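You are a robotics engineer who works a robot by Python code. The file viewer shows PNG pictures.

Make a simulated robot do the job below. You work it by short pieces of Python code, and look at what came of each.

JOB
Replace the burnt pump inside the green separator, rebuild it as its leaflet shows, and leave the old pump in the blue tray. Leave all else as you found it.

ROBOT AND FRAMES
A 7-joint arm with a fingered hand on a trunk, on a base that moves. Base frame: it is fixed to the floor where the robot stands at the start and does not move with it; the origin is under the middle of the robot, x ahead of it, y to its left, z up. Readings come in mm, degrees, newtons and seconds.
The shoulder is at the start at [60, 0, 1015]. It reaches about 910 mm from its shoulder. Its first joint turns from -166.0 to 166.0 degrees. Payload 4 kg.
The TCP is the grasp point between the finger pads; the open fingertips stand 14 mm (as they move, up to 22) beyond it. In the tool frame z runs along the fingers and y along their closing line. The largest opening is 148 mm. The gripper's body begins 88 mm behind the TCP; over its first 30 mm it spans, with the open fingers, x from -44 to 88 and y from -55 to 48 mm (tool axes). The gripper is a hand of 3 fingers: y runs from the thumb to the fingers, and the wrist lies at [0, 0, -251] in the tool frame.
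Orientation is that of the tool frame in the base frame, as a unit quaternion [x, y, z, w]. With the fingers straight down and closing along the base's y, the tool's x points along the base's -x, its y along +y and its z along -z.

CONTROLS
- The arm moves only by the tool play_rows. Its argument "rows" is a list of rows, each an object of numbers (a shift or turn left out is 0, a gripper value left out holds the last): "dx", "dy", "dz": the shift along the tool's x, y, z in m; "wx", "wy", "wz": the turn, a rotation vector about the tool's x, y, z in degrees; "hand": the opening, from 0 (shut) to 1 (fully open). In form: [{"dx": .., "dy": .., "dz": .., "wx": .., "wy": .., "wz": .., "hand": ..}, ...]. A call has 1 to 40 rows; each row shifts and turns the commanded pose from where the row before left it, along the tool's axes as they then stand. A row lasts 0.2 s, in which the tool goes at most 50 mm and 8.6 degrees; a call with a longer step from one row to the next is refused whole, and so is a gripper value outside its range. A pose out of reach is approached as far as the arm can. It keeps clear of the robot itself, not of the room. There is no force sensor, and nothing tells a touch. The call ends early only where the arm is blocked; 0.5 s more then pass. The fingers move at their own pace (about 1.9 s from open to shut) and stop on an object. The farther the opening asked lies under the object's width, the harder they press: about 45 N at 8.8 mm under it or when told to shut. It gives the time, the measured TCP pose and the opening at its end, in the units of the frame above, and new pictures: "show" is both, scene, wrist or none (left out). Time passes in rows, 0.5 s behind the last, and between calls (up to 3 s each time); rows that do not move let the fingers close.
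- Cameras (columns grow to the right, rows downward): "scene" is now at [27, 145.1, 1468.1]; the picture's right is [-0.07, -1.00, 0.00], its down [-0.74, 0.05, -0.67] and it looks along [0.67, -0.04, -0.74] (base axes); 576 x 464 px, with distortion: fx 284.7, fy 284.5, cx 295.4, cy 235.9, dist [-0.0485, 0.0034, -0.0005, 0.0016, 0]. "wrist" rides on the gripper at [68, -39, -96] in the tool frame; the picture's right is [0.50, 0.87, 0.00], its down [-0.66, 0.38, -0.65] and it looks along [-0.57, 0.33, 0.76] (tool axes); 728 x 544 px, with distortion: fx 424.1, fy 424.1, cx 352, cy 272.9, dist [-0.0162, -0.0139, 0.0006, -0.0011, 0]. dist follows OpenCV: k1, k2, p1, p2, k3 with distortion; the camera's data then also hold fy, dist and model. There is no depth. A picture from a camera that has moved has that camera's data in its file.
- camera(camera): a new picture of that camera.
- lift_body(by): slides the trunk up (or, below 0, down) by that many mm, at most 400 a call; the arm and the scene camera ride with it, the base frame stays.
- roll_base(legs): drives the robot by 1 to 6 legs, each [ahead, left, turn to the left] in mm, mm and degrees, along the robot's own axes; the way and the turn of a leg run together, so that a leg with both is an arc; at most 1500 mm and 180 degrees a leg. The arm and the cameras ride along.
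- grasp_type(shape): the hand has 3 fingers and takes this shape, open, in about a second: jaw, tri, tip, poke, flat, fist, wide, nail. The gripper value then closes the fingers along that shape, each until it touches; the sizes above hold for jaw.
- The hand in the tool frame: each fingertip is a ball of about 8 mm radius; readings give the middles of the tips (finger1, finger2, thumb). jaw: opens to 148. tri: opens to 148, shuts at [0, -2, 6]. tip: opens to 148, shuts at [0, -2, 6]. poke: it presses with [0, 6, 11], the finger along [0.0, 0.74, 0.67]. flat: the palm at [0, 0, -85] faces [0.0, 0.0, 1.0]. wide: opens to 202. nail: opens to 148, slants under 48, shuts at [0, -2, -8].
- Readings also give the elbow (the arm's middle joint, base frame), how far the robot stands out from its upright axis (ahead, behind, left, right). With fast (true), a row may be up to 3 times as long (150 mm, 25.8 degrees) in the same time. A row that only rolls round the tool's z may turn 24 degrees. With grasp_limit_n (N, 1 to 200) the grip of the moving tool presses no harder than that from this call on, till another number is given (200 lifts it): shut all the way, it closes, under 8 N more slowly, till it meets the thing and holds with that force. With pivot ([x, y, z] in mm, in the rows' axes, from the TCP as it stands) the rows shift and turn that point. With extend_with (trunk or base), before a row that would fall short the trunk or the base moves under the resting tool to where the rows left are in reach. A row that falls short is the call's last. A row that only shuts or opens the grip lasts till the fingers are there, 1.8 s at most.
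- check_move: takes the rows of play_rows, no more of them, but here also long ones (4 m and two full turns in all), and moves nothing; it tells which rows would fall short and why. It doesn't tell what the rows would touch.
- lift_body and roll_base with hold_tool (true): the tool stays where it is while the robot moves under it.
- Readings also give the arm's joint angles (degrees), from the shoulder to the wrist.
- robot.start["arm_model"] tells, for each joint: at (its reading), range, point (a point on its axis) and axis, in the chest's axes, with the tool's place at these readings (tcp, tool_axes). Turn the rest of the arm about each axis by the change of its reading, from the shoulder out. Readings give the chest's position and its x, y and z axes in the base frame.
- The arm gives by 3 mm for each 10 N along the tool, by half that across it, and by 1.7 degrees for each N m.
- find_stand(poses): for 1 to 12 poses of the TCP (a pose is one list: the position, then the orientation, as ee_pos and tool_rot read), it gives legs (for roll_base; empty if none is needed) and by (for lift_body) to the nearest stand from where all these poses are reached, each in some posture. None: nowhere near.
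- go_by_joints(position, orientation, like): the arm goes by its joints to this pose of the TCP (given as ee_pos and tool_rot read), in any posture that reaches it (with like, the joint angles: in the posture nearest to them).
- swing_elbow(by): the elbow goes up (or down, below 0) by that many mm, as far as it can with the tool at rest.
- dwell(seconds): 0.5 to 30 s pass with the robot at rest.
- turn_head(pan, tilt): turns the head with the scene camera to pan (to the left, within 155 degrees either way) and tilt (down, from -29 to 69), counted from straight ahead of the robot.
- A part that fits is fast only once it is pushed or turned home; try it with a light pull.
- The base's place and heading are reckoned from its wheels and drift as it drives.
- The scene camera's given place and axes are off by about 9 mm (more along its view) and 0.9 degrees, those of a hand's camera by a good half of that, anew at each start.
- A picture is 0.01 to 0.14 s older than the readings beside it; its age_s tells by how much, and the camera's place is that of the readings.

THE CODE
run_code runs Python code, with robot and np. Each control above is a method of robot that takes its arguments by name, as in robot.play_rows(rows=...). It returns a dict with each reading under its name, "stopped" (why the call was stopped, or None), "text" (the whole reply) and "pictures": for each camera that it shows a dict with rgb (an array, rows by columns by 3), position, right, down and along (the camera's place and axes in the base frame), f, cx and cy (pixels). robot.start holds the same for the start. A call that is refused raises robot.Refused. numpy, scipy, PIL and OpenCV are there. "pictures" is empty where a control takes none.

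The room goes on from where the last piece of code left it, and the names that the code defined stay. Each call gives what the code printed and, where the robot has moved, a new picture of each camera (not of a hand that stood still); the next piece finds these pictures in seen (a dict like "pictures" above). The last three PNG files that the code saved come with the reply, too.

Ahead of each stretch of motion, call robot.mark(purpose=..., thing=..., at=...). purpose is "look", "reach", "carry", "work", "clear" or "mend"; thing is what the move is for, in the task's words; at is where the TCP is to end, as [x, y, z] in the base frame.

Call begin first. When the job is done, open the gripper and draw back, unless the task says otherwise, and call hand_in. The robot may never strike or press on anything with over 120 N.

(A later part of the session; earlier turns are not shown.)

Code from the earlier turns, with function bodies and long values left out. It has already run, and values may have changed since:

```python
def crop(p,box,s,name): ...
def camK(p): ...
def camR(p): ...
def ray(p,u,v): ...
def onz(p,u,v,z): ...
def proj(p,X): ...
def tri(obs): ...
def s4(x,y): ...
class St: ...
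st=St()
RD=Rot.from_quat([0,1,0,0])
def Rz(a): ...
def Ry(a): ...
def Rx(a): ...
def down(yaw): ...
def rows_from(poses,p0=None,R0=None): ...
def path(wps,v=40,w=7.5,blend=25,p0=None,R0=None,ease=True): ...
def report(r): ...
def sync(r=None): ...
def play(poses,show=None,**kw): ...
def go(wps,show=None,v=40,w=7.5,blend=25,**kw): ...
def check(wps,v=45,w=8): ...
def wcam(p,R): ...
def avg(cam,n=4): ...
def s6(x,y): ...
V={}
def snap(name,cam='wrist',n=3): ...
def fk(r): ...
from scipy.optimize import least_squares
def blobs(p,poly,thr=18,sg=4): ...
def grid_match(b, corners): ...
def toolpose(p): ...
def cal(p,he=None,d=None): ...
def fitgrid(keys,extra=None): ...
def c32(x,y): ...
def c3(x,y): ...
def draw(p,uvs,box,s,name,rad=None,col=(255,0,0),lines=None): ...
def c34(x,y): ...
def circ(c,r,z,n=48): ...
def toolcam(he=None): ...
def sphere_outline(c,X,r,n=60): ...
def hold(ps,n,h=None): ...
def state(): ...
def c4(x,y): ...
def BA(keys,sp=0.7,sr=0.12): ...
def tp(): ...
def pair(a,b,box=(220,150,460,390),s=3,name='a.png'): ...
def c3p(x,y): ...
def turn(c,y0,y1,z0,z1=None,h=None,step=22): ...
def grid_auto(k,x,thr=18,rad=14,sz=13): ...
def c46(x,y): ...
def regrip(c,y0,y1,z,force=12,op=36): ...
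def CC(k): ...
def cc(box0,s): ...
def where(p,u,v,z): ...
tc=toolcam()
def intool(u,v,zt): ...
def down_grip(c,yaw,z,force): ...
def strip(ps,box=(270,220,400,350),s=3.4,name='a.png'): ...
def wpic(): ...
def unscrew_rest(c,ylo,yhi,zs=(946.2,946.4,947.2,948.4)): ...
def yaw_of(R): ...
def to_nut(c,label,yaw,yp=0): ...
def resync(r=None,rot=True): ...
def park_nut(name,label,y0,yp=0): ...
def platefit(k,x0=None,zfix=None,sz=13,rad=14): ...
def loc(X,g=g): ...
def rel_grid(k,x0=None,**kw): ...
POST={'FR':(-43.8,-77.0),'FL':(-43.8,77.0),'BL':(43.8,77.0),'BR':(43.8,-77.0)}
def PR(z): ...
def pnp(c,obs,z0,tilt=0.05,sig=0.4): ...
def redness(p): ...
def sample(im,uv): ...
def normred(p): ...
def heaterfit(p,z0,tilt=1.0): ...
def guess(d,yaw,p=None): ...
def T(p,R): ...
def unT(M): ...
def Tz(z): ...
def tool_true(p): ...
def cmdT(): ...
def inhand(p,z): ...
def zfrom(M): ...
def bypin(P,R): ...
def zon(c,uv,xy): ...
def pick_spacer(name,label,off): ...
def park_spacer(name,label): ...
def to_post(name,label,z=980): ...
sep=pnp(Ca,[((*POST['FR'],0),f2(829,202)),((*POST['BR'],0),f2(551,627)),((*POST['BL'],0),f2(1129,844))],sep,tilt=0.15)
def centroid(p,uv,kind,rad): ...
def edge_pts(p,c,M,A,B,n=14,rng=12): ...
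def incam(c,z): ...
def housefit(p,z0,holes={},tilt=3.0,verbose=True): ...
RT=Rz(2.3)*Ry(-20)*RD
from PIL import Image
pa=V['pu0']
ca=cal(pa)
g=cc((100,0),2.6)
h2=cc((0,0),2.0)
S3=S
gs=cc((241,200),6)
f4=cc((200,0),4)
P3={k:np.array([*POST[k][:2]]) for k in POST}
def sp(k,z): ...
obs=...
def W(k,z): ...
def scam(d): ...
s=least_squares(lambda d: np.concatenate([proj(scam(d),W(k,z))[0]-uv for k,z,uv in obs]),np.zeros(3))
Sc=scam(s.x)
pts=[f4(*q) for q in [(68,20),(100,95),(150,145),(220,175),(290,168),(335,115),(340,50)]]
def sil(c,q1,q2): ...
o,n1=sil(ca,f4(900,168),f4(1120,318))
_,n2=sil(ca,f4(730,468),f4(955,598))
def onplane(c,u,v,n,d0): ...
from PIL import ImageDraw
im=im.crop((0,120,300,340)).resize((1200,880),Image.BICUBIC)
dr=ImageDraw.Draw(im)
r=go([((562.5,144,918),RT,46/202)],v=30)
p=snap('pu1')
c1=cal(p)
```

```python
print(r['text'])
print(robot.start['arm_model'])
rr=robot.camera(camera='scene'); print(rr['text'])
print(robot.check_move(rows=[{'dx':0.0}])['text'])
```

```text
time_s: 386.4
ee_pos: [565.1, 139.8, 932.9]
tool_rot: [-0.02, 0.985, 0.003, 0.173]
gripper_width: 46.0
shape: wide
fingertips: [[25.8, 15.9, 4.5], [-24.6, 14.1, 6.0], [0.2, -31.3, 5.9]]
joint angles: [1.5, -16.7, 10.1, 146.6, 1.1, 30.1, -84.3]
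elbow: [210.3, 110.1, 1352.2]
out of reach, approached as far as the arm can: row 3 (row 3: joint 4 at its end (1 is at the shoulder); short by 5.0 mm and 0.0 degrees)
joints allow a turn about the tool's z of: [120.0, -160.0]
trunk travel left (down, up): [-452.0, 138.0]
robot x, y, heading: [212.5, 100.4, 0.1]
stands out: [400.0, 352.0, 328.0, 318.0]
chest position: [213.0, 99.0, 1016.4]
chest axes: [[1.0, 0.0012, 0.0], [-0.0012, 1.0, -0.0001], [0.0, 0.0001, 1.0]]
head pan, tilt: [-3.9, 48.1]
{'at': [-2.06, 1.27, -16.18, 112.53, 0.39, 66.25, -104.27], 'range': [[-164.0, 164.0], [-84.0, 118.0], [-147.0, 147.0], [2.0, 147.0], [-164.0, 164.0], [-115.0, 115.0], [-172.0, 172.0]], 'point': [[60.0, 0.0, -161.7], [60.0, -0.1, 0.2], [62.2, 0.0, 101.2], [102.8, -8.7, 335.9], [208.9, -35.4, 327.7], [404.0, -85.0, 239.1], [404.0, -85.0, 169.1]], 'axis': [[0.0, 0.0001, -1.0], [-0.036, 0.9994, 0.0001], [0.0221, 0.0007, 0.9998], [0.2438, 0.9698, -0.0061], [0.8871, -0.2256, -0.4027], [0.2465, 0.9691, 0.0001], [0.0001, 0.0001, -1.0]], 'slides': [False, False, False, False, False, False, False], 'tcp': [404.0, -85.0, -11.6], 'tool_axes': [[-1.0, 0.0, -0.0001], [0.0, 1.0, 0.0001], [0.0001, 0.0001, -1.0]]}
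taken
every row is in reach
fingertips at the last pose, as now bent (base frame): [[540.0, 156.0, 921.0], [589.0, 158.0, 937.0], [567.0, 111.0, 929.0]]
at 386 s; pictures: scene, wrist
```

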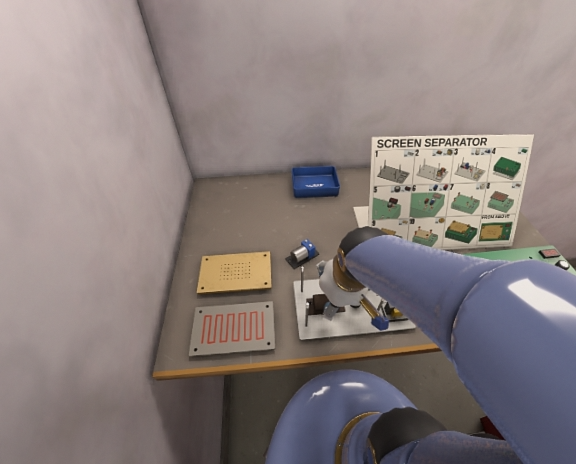

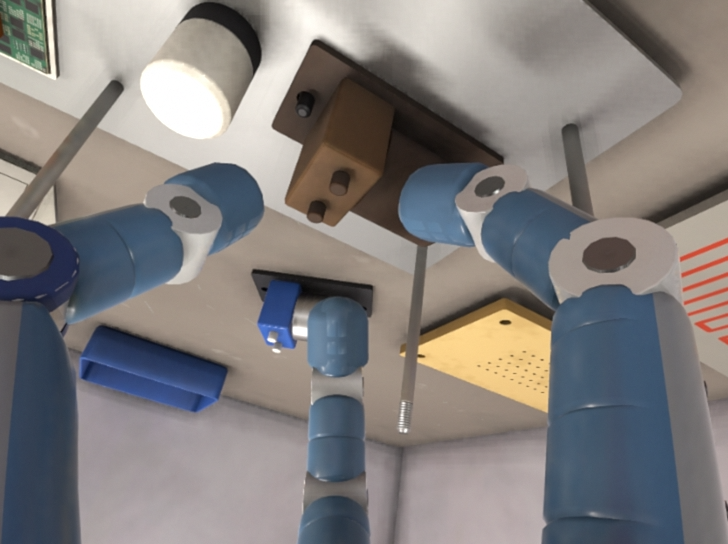

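```python
st.p=np.array([564.6,141.8,933.4]); st.R=RT
pairs={'nipF':((718,327),(555,755)),'nipB':((625,458),(461,866)),'pin':((577,110),(406,447)),'A':((683,158),(497,577)),'B':((865,277),(726,702)),'C':((680,520),(535,905)),'D':((517,422),(342,812)),'bBR':((457,192),(289,510))}
for k,(a,b) in pairs.items():
    X,e=tri([(ca,*f4(*a)),(c1,*f4(*b))]); print(k,X,e)
print('on z')
for k,z in [('nipF',905.9),('nipB',905.9),('A',897.5),('B',897.5),('C',897.5),('D',897.5),('bBR',863)]:
    print(k,onz(c1,*f4(*pairs[k][1]),z), onz(ca,*f4(*pairs[k][0]),z))
print('bFR',onz(c1,*f4(447,178),863),'bFL',onz(c1,*f4(1213,650),863),'headfoot',onz(c1,*f4(580,312),863),onz(c1,*f4(779,428),863))
print('BL tip',onz(c1,*h2(806,860),958.4),tri([(ca,*g(856,805)),(c1,*h2(806,860))]))
pts=[h2(*q) for q in [(283,170),(300,222),(345,262),(400,277),(445,262),(458,225),(430,165),(380,130),(325,120)]]
for z in (890,895,900):
    X=np.array([onz(c1,*q,z)[:2] for q in pts]); A=np.c_[2*X,np.ones(len(X))]; c=np.linalg.lstsq(A,(X**2).sum(1),rcond=None)[0]
    print(z,'wrist',c[:2],np.sqrt(c[2]+c[:2]@c[:2]).round(1))
# tray
tr0=[(222,620),(472,708),(424,747),(207,678),(270,572),(489,655)]
tr1=[(163,714),(437,797),(393,823),(160,757),(199,653),(455,738)]
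for a,b in zip(tr0,tr1): print('tray',tri([(ca,*h2(*a)),(c1,*h2(*b))]))
crop(pa,(90,275,260,385),7,'a.png'); crop(V['pu1'],(70,315,240,425),7,'b.png')
S=avg('scene'); crop(S,(280,155,350,205),14,'c.png')
```

```text
nipF [564.9 138.2 907.7] [0.5, 0.5]
nipB [583.6 139.1 906.6] [0.4, 0.4]
pin [573.9 120.7 874.7] [0.4, 0.4]
A [555.9 127.3 903.6] [0.4, 0.4]
B [554.4 146.7 904.4] [0.4, 0.4]
C [590.9 149.5 900.7] [0.3, 0.3]
D [591.1 129.3 901.2] [0.6, 0.6]
bBR [594.6 115.2 867.1] [0.6, 0.6]
on z
nipF [566.7 139.3 905.9] [566.1 138.1 905.9]
nipB [584.4 139.8 905.9] [584.2 138.9 905.9]
A [561.3 129.1 897.5] [559.2 128.  897.5]
B [560.3 150.2 897.5] [558.2 148.5 897.5]
C [594.8 151.3 897.5] [593.4 150.3 897.5]
D [595.6 130.7 897.5] [594.  129.4 897.5]
bBR [598.4 116.1 863. ] [597.2 114.9 863. ]
bFR [557.1 113.9 863. ] bFL [552.6 198.6 863. ] headfoot [560.7 129.1 863. ] [559.3 149.8 863. ]
BL tip [613.2 207.4 958.4] (array([612. , 206.4, 958.8]), [0.1, 0.1])
890 wrist [582.6  86.7] 14.7
895 wrist [577.5  87.6] 14.0
900 wrist [572.4  88.4] 13.3
tray (array([970.4,  63.2, 891.6]), [0.5, 0.5])
tray (array([979.5, 208.9, 887.9]), [0.8, 0.8])
tray (array([1104.2,  211.5,  886. ]), [0.7, 0.7])
tray (array([1103.1,   61.8,  888.4]), [0.3, 0.3])
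tray (array([947. ,  70.7, 864.5]), [4.7, 4.7])
tray (array([979.2, 208. , 852.6]), [0.5, 0.5])
at 386 s; pictures: a.png, b.png, c.png
```

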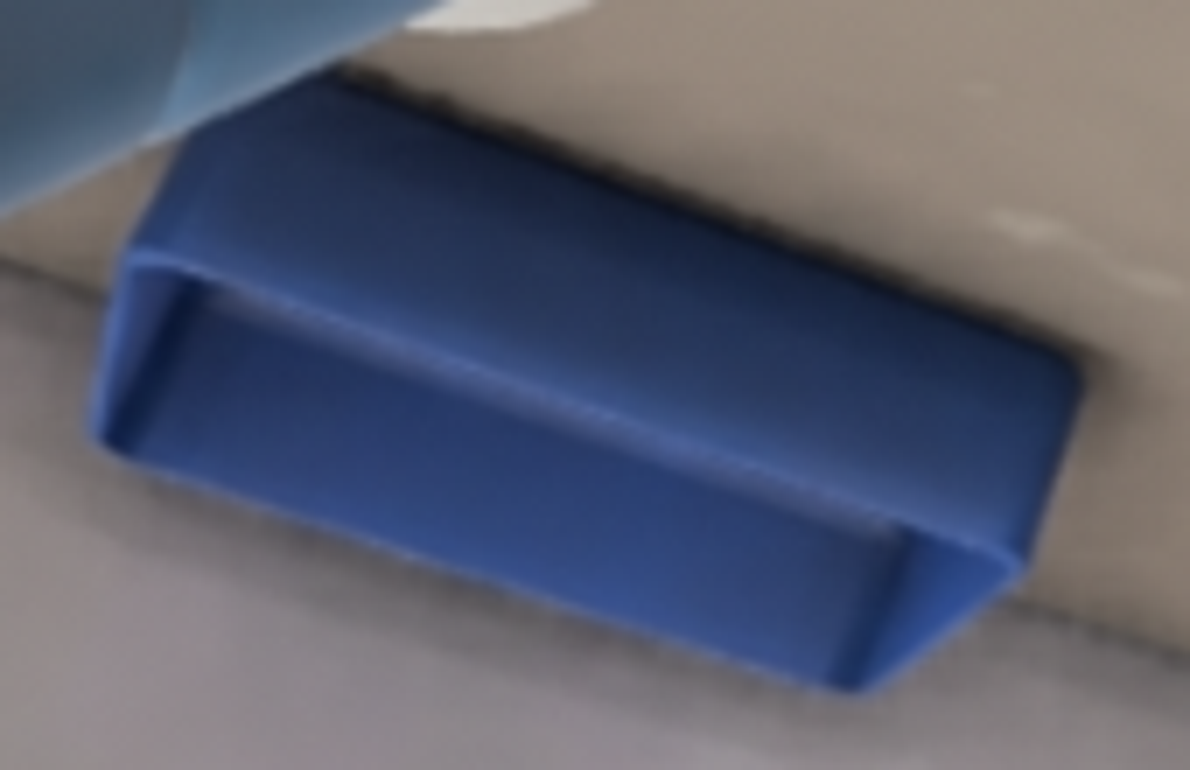

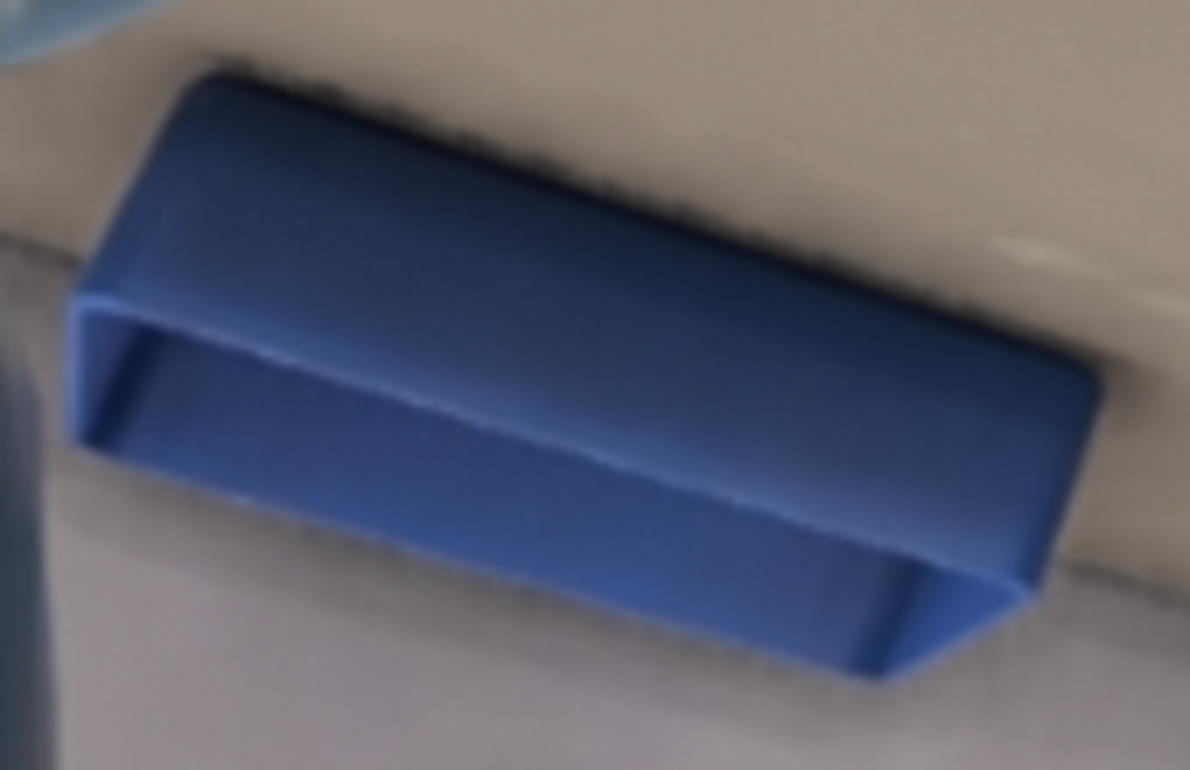

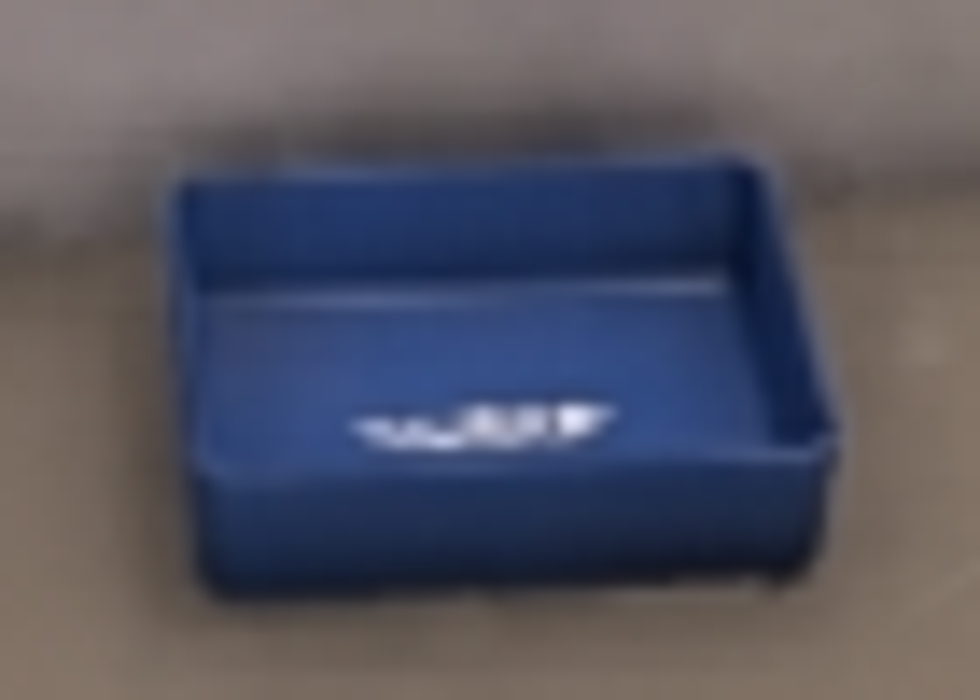

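```python
r=robot.lift_body(by=-28); print(r['ee_pos'],r['chest_position'] if 'chest_position' in r else r['text'])
st.p=st.p+np.array([0,0,-28.0])
RT=Rz(2.3)*Ry(-17.5)*RD
ps=[(np.array([568.5,144.6,902.5]),Rz(2.3)*Ry(-19)*RD,None),(np.array([571.2,145.4,895.5]),Rz(2.3)*Ry(-18)*RD,None),(np.array([573.2,145.6,888.9]),RT,None)]
print(robot.check_move(rows=rows_from(ps))['text'])
```

```text
[563.9, 142.3, 904.5] time_s: 387.3
ee_pos: [563.9, 142.3, 904.5]
tool_rot: [-0.02, 0.985, 0.003, 0.173]
gripper_width: 47.0
shape: wide
fingertips: [[27.0, 16.0, 5.5], [-25.8, 15.0, 6.3], [0.2, -31.3, 5.9]]
joint angles: [1.5, -16.5, 10.2, 146.8, 1.0, 29.7, -84.2]
elbow: [212.0, 108.7, 1325.4]
trunk travel left (down, up): [-424.0, 166.0]
robot x, y, heading: [212.5, 100.4, 0.1]
stands out: [400.0, 352.0, 328.0, 318.0]
chest position: [212.3, 100.1, 990.1]
chest axes: [[1.0, 0.0012, 0.0], [-0.0012, 1.0, -0.0001], [0.0, 0.0001, 1.0]]
head pan, tilt: [-3.9, 48.1]
every row is in reach
fingertips at the last pose, as now bent (base frame): [[548.0, 159.0, 875.0], [598.0, 161.0, 891.0], [576.0, 113.0, 883.0]]
at 387 s; pictures: scene, wrist
```

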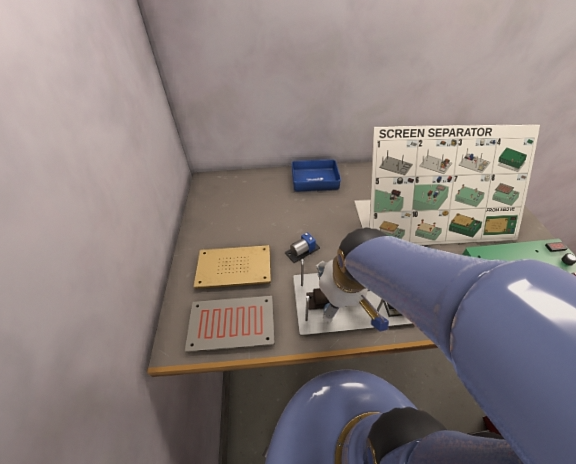

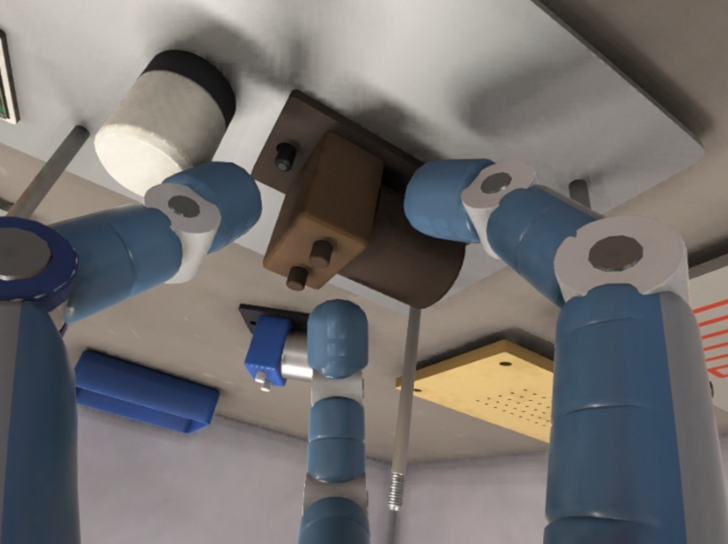

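```python
p=snap('pu2'); c2=cal(p); print(toolpose(p)[0], st.p)
crop(p,(200,60,500,320),4,'b.png')
def cmd_true():
    # commanded pose from check_move's fingertip report (rounded to 1 mm)
    import re
    t=robot.check_move(rows=[{'dx':0.0}])['text']; m=re.search(r'base frame\): (\[\[.*\]\])',t); tips=np.array(eval(m.group(1)))
    ft=np.array(robot.camera(camera='scene').get('fingertips',st.last['fingertips']))
    return (tips-st.R.apply(ft)).mean(0),tips
st.last=r; print(cmd_true())
```

```text
[564.7 142.  904.8] [564.6 141.8 905.4]
(array([564.1, 141. , 905. ]), array([[540., 156., 890.],
       [590., 157., 908.],
       [567., 110., 900.]]))
at 387 s; pictures: scene, wrist, b.png
```

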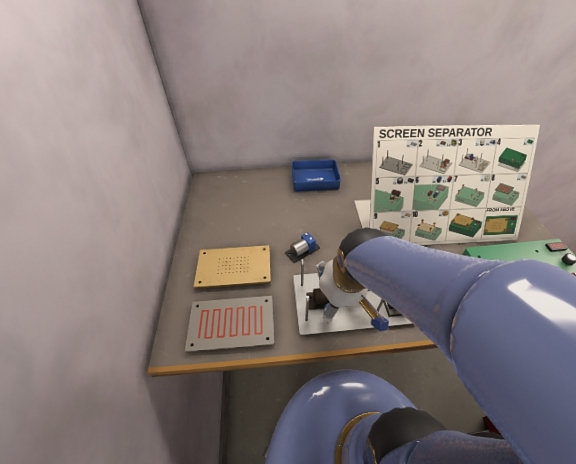

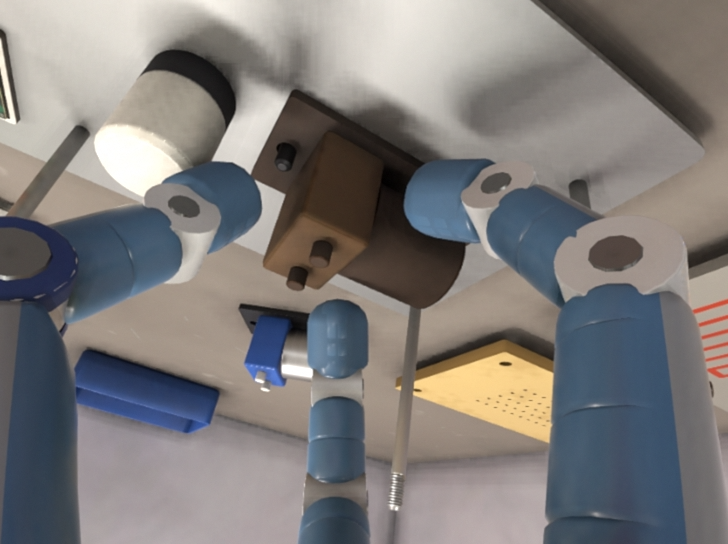

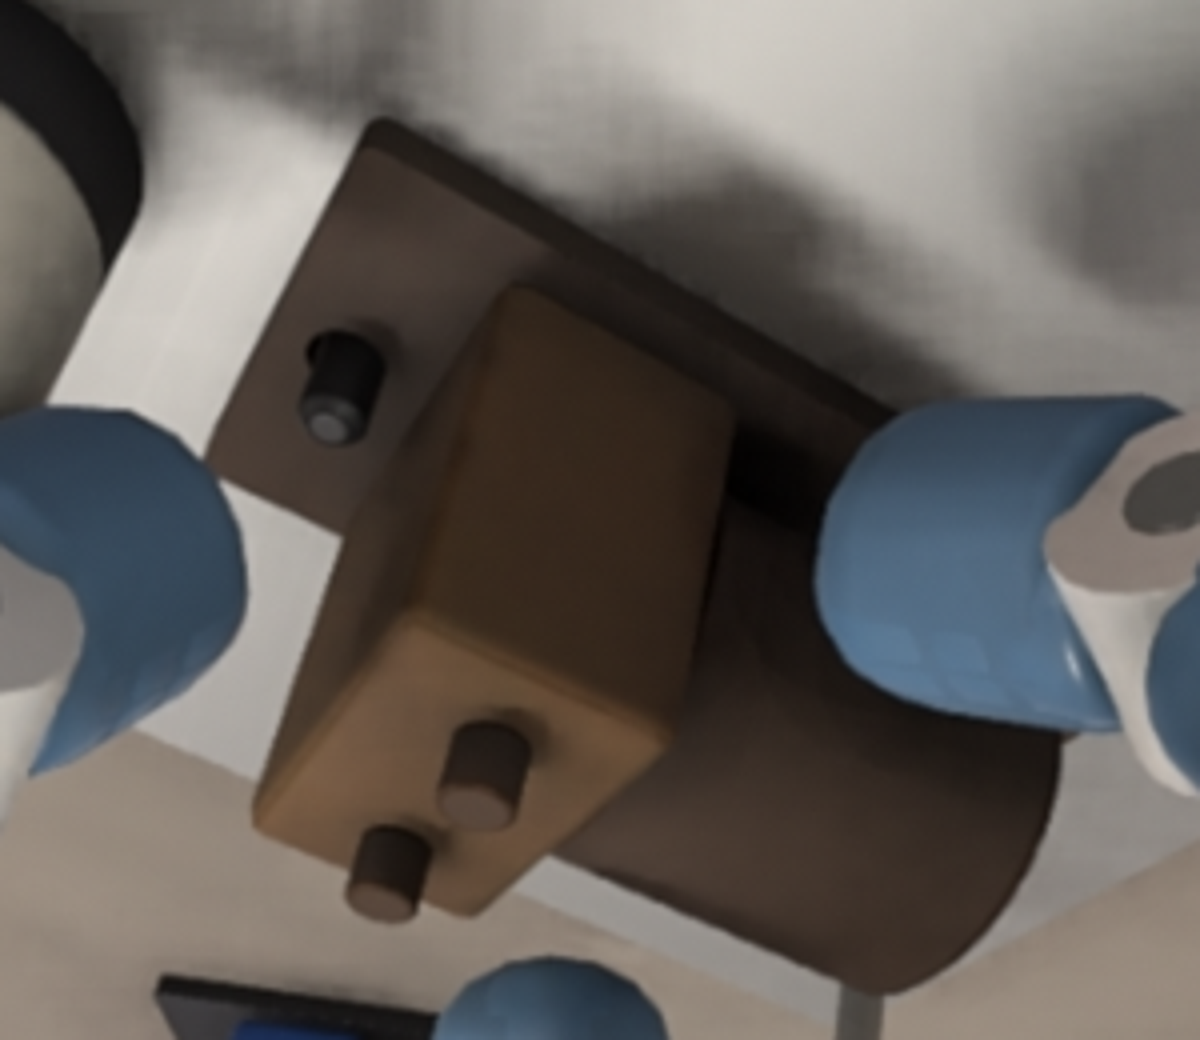

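```python
f6=cc((200,60),4)
v3={'nipF':(478,803),'nipB':(383,898),'pin':(330,426),'A':(413,620),'B':(668,742),'C':(472,916),'D':(253,822)}
np.set_printoptions(precision=2,suppress=True)
for k in v3:
    a,b=pairs[k]; print(k,*tri([(ca,*f4(*a)),(c1,*f4(*b)),(c2,*f6(*v3[k]))]), tri([(c1,*f4(*b)),(c2,*f6(*v3[k]))])[0])
print('bFR top',*tri([(c1,*f4(447,178)),(c2,*f6(362,148))]),'bot',*tri([(c1,*f4(462,158)),(c2,*f6(380,117))]))
print('head foot',*tri([(c1,*f4(583,311)),(c2,*f6(513,287))]))
print('hole',*tri([(ca,*f4(586,66)),(c1,*f4(422,388)),(c2,*f6(345,358))]))
print('BL tip',*tri([(ca,*g(856,805)),(c1,*h2(806,860)),(c2,395,508)]))
```

```text
nipF [565.77 138.67 906.43] [0.7, 0.5, 0.4] [567.79 139.74 904.81]
nipB [584.09 139.5  905.96] [0.6, 0.3, 0.4] [585.31 140.2  905.13]
pin [574.77 121.22 873.31] [0.7, 0.3, 0.7] [576.66 121.87 871.35]
A [557.17 127.94 901.5 ] [0.6, 0.5, 0.5] [559.98 128.98 898.91]
B [555.93 147.66 901.87] [0.5, 0.6, 0.3] [559.31 149.59 898.7 ]
C [591.65 150.   899.79] [0.4, 0.3, 0.3] [593.36 150.86 898.62]
D [592.34 129.69 899.75] [0.7, 0.5, 0.3] [595.22 130.62 897.83]
bFR top [555.98 113.89 864.79] [0.2, 0.2] bot [557.45 114.48 858.76] [0.1, 0.1]
head foot [557.61 128.43 867.39] [0.0, 0.0]
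hole [573.8  120.41 866.6 ] [0.7, 0.2, 0.6]
BL tip [613.05 207.42 958.1 ] [0.3, 0.3, 0.4]
at 387 s; pictures: none, as the robot has not moved
```

```python
ps=[(np.array([569.0,144.6,902.8]),Rz(2.3)*Ry(-19)*RD,None),(np.array([571.8,145.4,895.8]),Rz(2.3)*Ry(-18)*RD,None),(np.array([573.9,145.6,889.6]),RT,None)]
ps=hold(ps,1)
r=play(ps); p=snap('pu3'); print(toolpose(p)[0],r['fingertips'])
crop(p,(100,60,550,400),3,'a.png')
```

```text
t 388.3 pos [573.4, 144.2, 890.0] err [-0.5 -1.4  0.4] rot err [ 0.11 -0.1   0.04] w 47.0 J [1.9, -11.0, 11.2, 145.0, 0.0, 28.3, -82.7]  
[574.82 146.36 888.9 ] [[27.0, 16.0, 5.5], [-25.8, 15.0, 6.3], [0.2, -31.3, 5.9]]
at 388 s; pictures: scene, wrist, a.png
```

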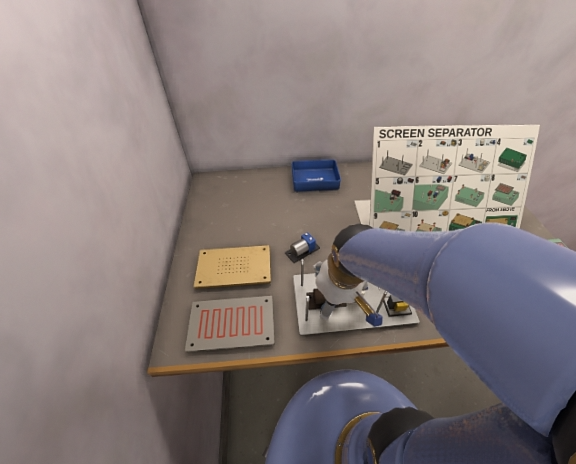

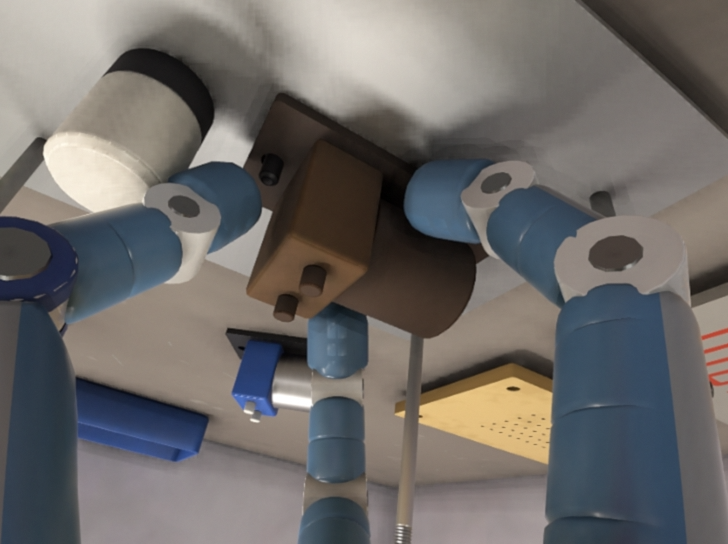

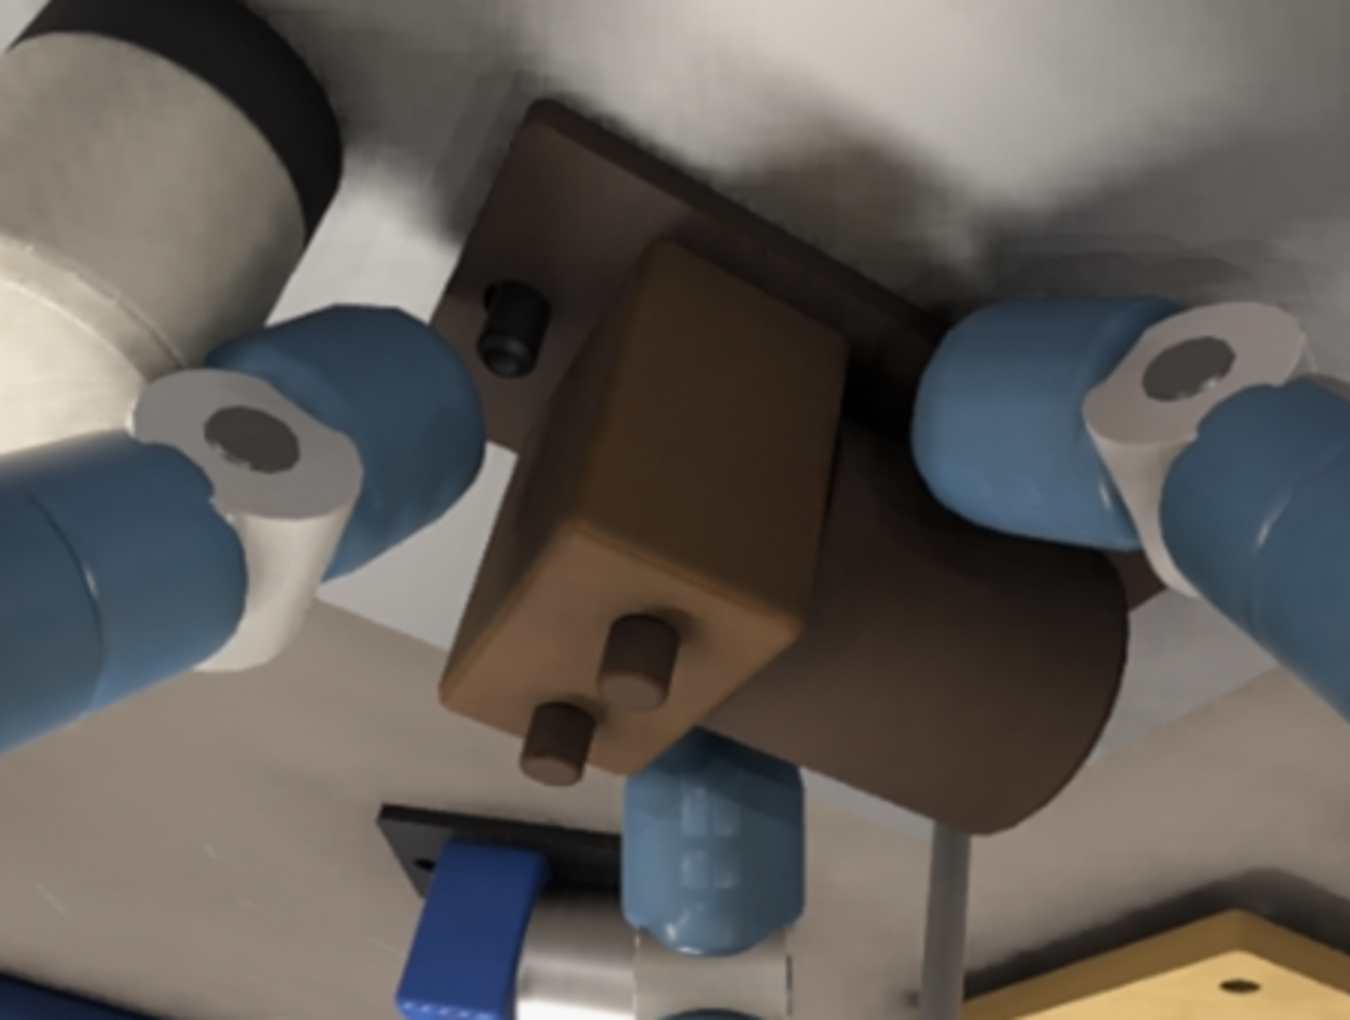

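```python
robot.mark(purpose='work',thing='burnt pump',at=[574,145,896])
P0=st.p.copy()
ps=hold([],1,0.0)+[(P0+[0,-0.5,0],RT,None),(P0+[0,-1,2.5],RT,None),(P0+[0,-1.5,6.5],RT,None)]
r=play(ps,grasp_limit_n=14); p=snap('pu4'); print(toolpose(p)[0],r['fingertips'])
crop(p,(100,60,550,400),3,'a.png')
```

```text
t 390.2 pos [573.2, 142.8, 895.9] err [-0.7 -1.3 -0.2] rot err [ 0.11 -0.1   0.04] w 35.0 J [1.7, -12.0, 10.7, 144.5, 0.4, 29.8, -83.5]  
[574.2  143.48 895.7 ] [[23.1, 11.5, 5.3], [-21.6, 11.7, 5.2], [-0.3, -21.1, 4.9]]
at 390 s; pictures: scene, wrist, a.png
```

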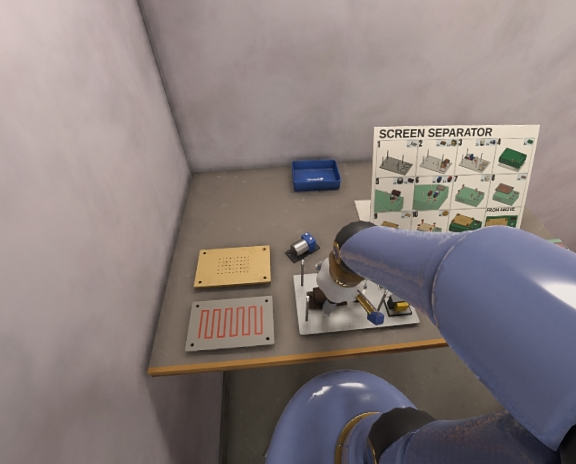

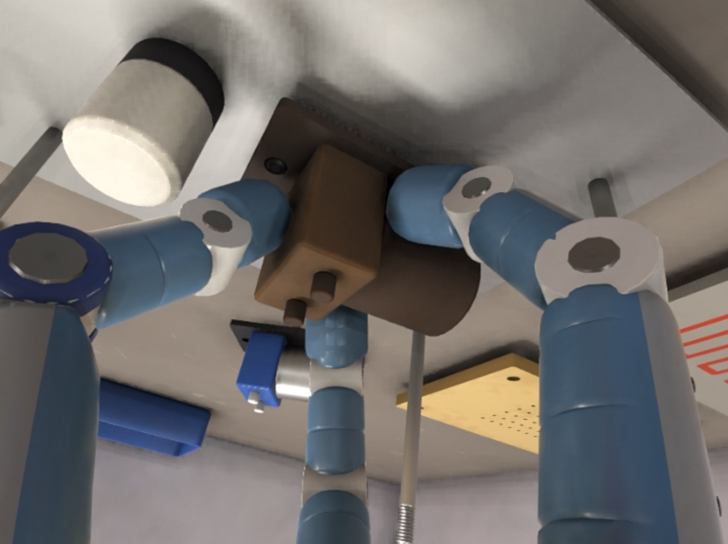

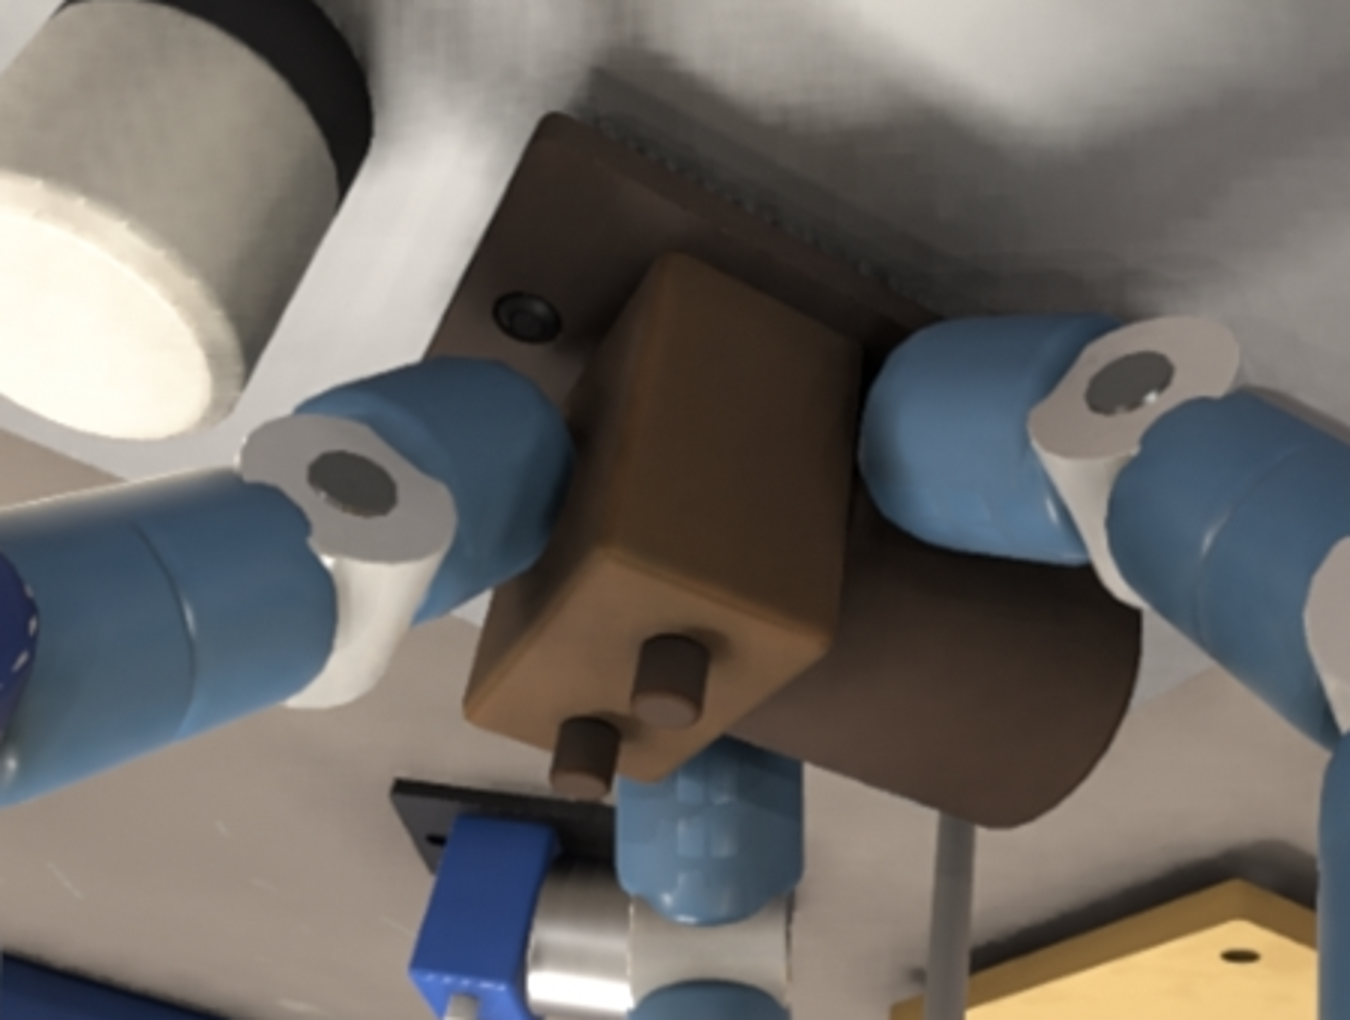

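```python
robot.mark(purpose='carry',thing='burnt pump',at=[1033,122,886])
r=robot.lift_body(by=100); st.last=r; print(r['text'])
st.p=st.p+np.array([0,0,100.0])
p=snap('pu5'); print(toolpose(p)[0], st.p, cmd_true())
RT2=Rz(1)*Ry(-27)*RD
for tl in (24,26,28):
    R_=Rz(1)*Ry(-tl)*RD; print(tl); check([((1022,122,945),R_),((1033,122,886),R_)])
crop(p,(100,0,550,400),3,'a.png')
```

```text
time_s: 391.9
ee_pos: [574.8, 144.5, 996.2]
tool_rot: [-0.02, 0.988, 0.004, 0.153]
gripper_width: 35.4
shape: wide
fingertips: [[22.2, 13.4, 4.9], [-21.0, 11.6, 4.6], [0.4, -20.3, 4.2]]
joint angles: [2.0, -12.1, 10.9, 144.2, 0.5, 30.2, -83.6]
elbow: [236.7, 108.5, 1425.6]
trunk travel left (down, up): [-524.0, 66.0]
robot x, y, heading: [212.5, 100.4, 0.1]
stands out: [409.0, 352.0, 328.0, 318.0]
chest position: [212.8, 100.8, 1088.0]
chest axes: [[1.0, 0.0013, 0.0001], [-0.0013, 1.0, -0.0001], [-0.0001, 0.0001, 1.0]]
head pan, tilt: [-3.9, 48.1]
[573.96 144.85 996.89] [573.9 144.1 996.1] (array([573.2 , 142.4 , 996.18]), array([[553., 155., 985.],
       [594., 155., 998.],
       [575., 122., 992.]]))
24
every row is in reach
fingertips at the last pose, as now bent (base frame): [[1014.0, 136.0, 872.0], [1053.0, 135.0, 890.0], [1034.0, 102.0, 882.0]]
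26
every row is in reach
fingertips at the last pose, as now bent (base frame): [[1014.0, 136.0, 872.0], [1053.0, 135.0, 890.0], [1035.0, 102.0, 882.0]]
28
every row is in reach
fingertips at the last pose, as now bent (base frame): [[1015.0, 136.0, 871.0], [1053.0, 135.0, 891.0], [1035.0, 102.0, 882.0]]
at 392 s; pictures: scene, wrist, a.png
```

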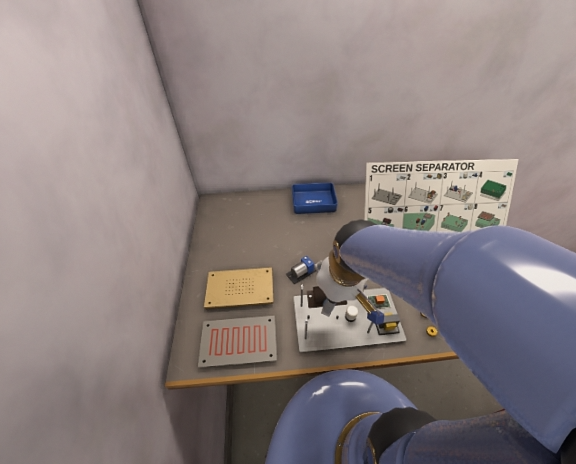

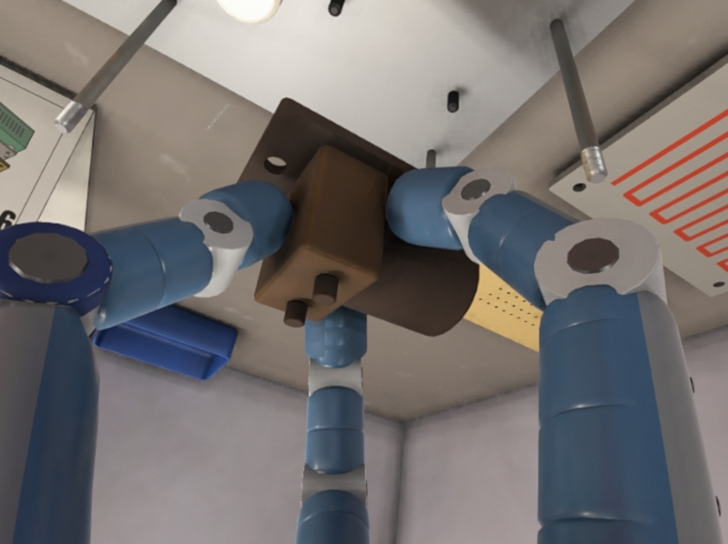

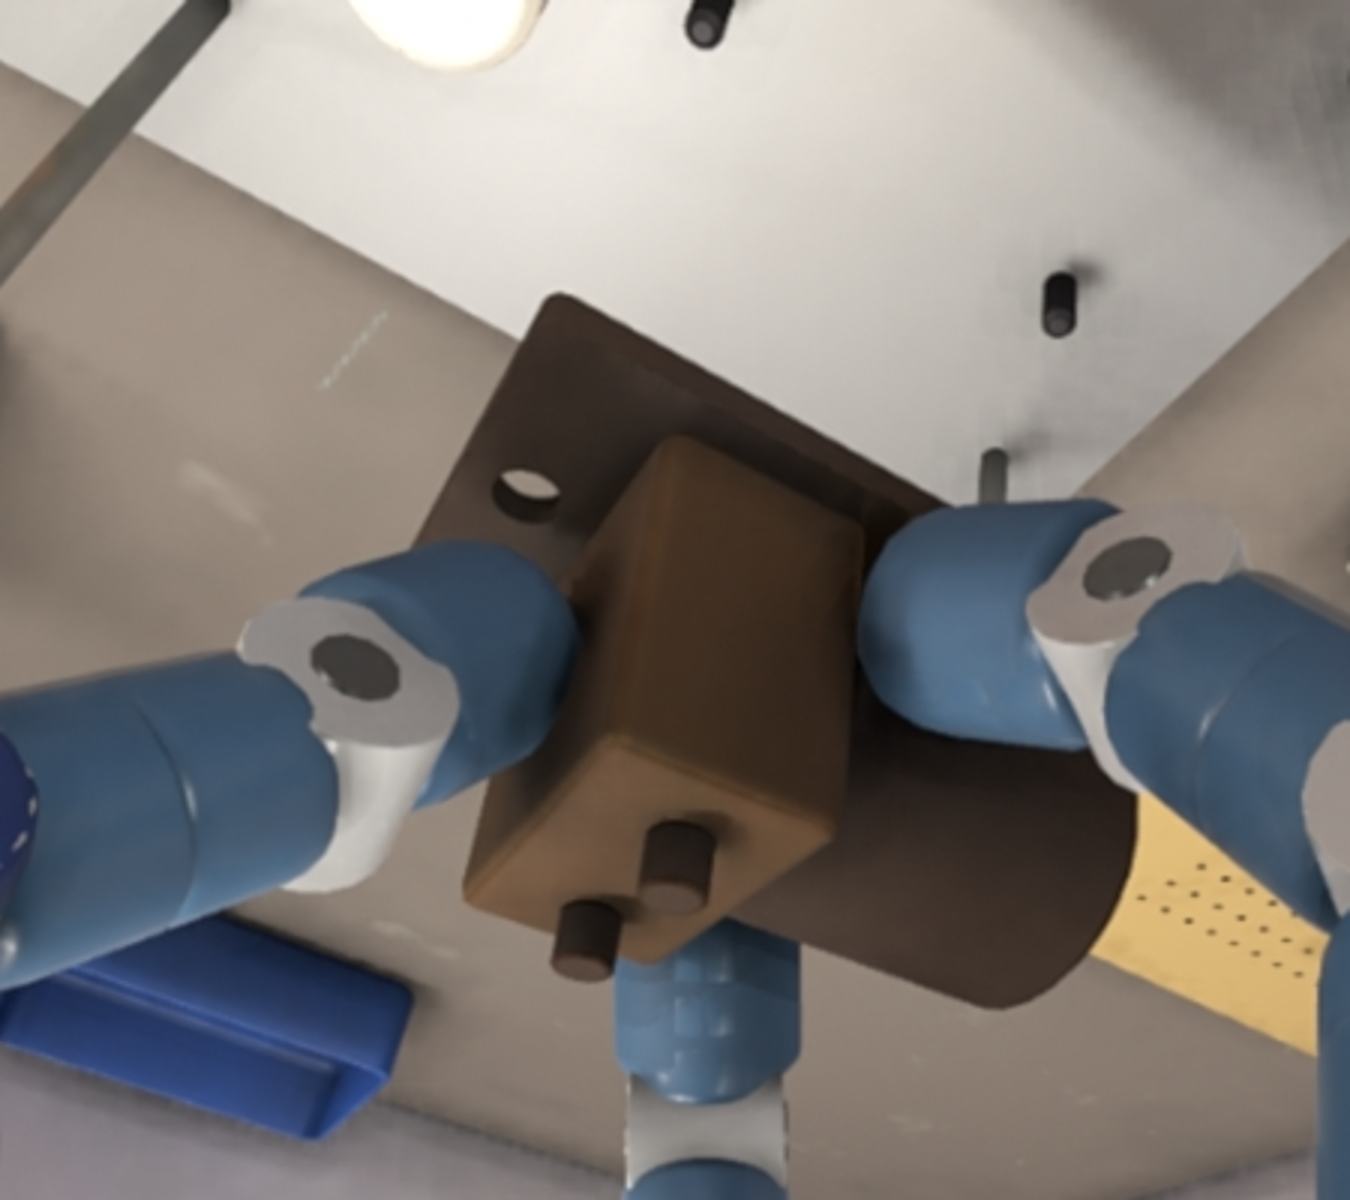

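```python
c5=cal(V['pu5']); g3=cc((100,0),3)
for nm,uv,z in [('pin1',(705,31),870),('pin2',(1058,323),870),('pin2foot',(1060,284),860),('BLfoot',(994,460),860)]:
    print(nm,onz(c5,*g3(*uv),z))
print('BR tip',onz(c5,64,124,958.4),'FL tip',onz(c5,596,174,958.4),'FL foot',onz(c5,557,23,860))
crop(V['pu5'],(300,0,660,200),4,'b.png')
RT2=Rz(1)*Ry(-25)*RD
r=go([((660,135,1003),Rz(2)*Ry(-19)*RD),((1016,122,940),RT2)],v=45,blend=40)
p=snap('pu6'); print(toolpose(p)[0],r['fingertips'])
Image.fromarray(p['rgb']).resize((1456,1088),Image.BICUBIC).save('a.png')
```

```text
pin1 [577.07 122.22 870.  ]
pin2 [581.88 194.95 870.  ]
pin2foot [581.07 194.47 860.  ]
BLfoot [617.28 210.48 860.  ]
BR tip [621.34  56.31 958.4 ] FL tip [527.5  205.11 958.4 ] FL foot [527.65 206.36 860.  ]
t 394.6 pos [1015.0, 124.4, 939.8] err [-1.   2.4 -0.2] rot err [0.06 0.4  0.31] w 33.2 J [1.2, 62.8, 8.7, 41.6, -9.7, 51.4, -85.6]  
[1013.65  123.91  939.09] [[20.5, 13.5, 4.8], [-21.7, 11.7, 5.4], [-0.5, -21.0, 5.0]]
at 395 s; pictures: scene, wrist, b.png, a.png
```

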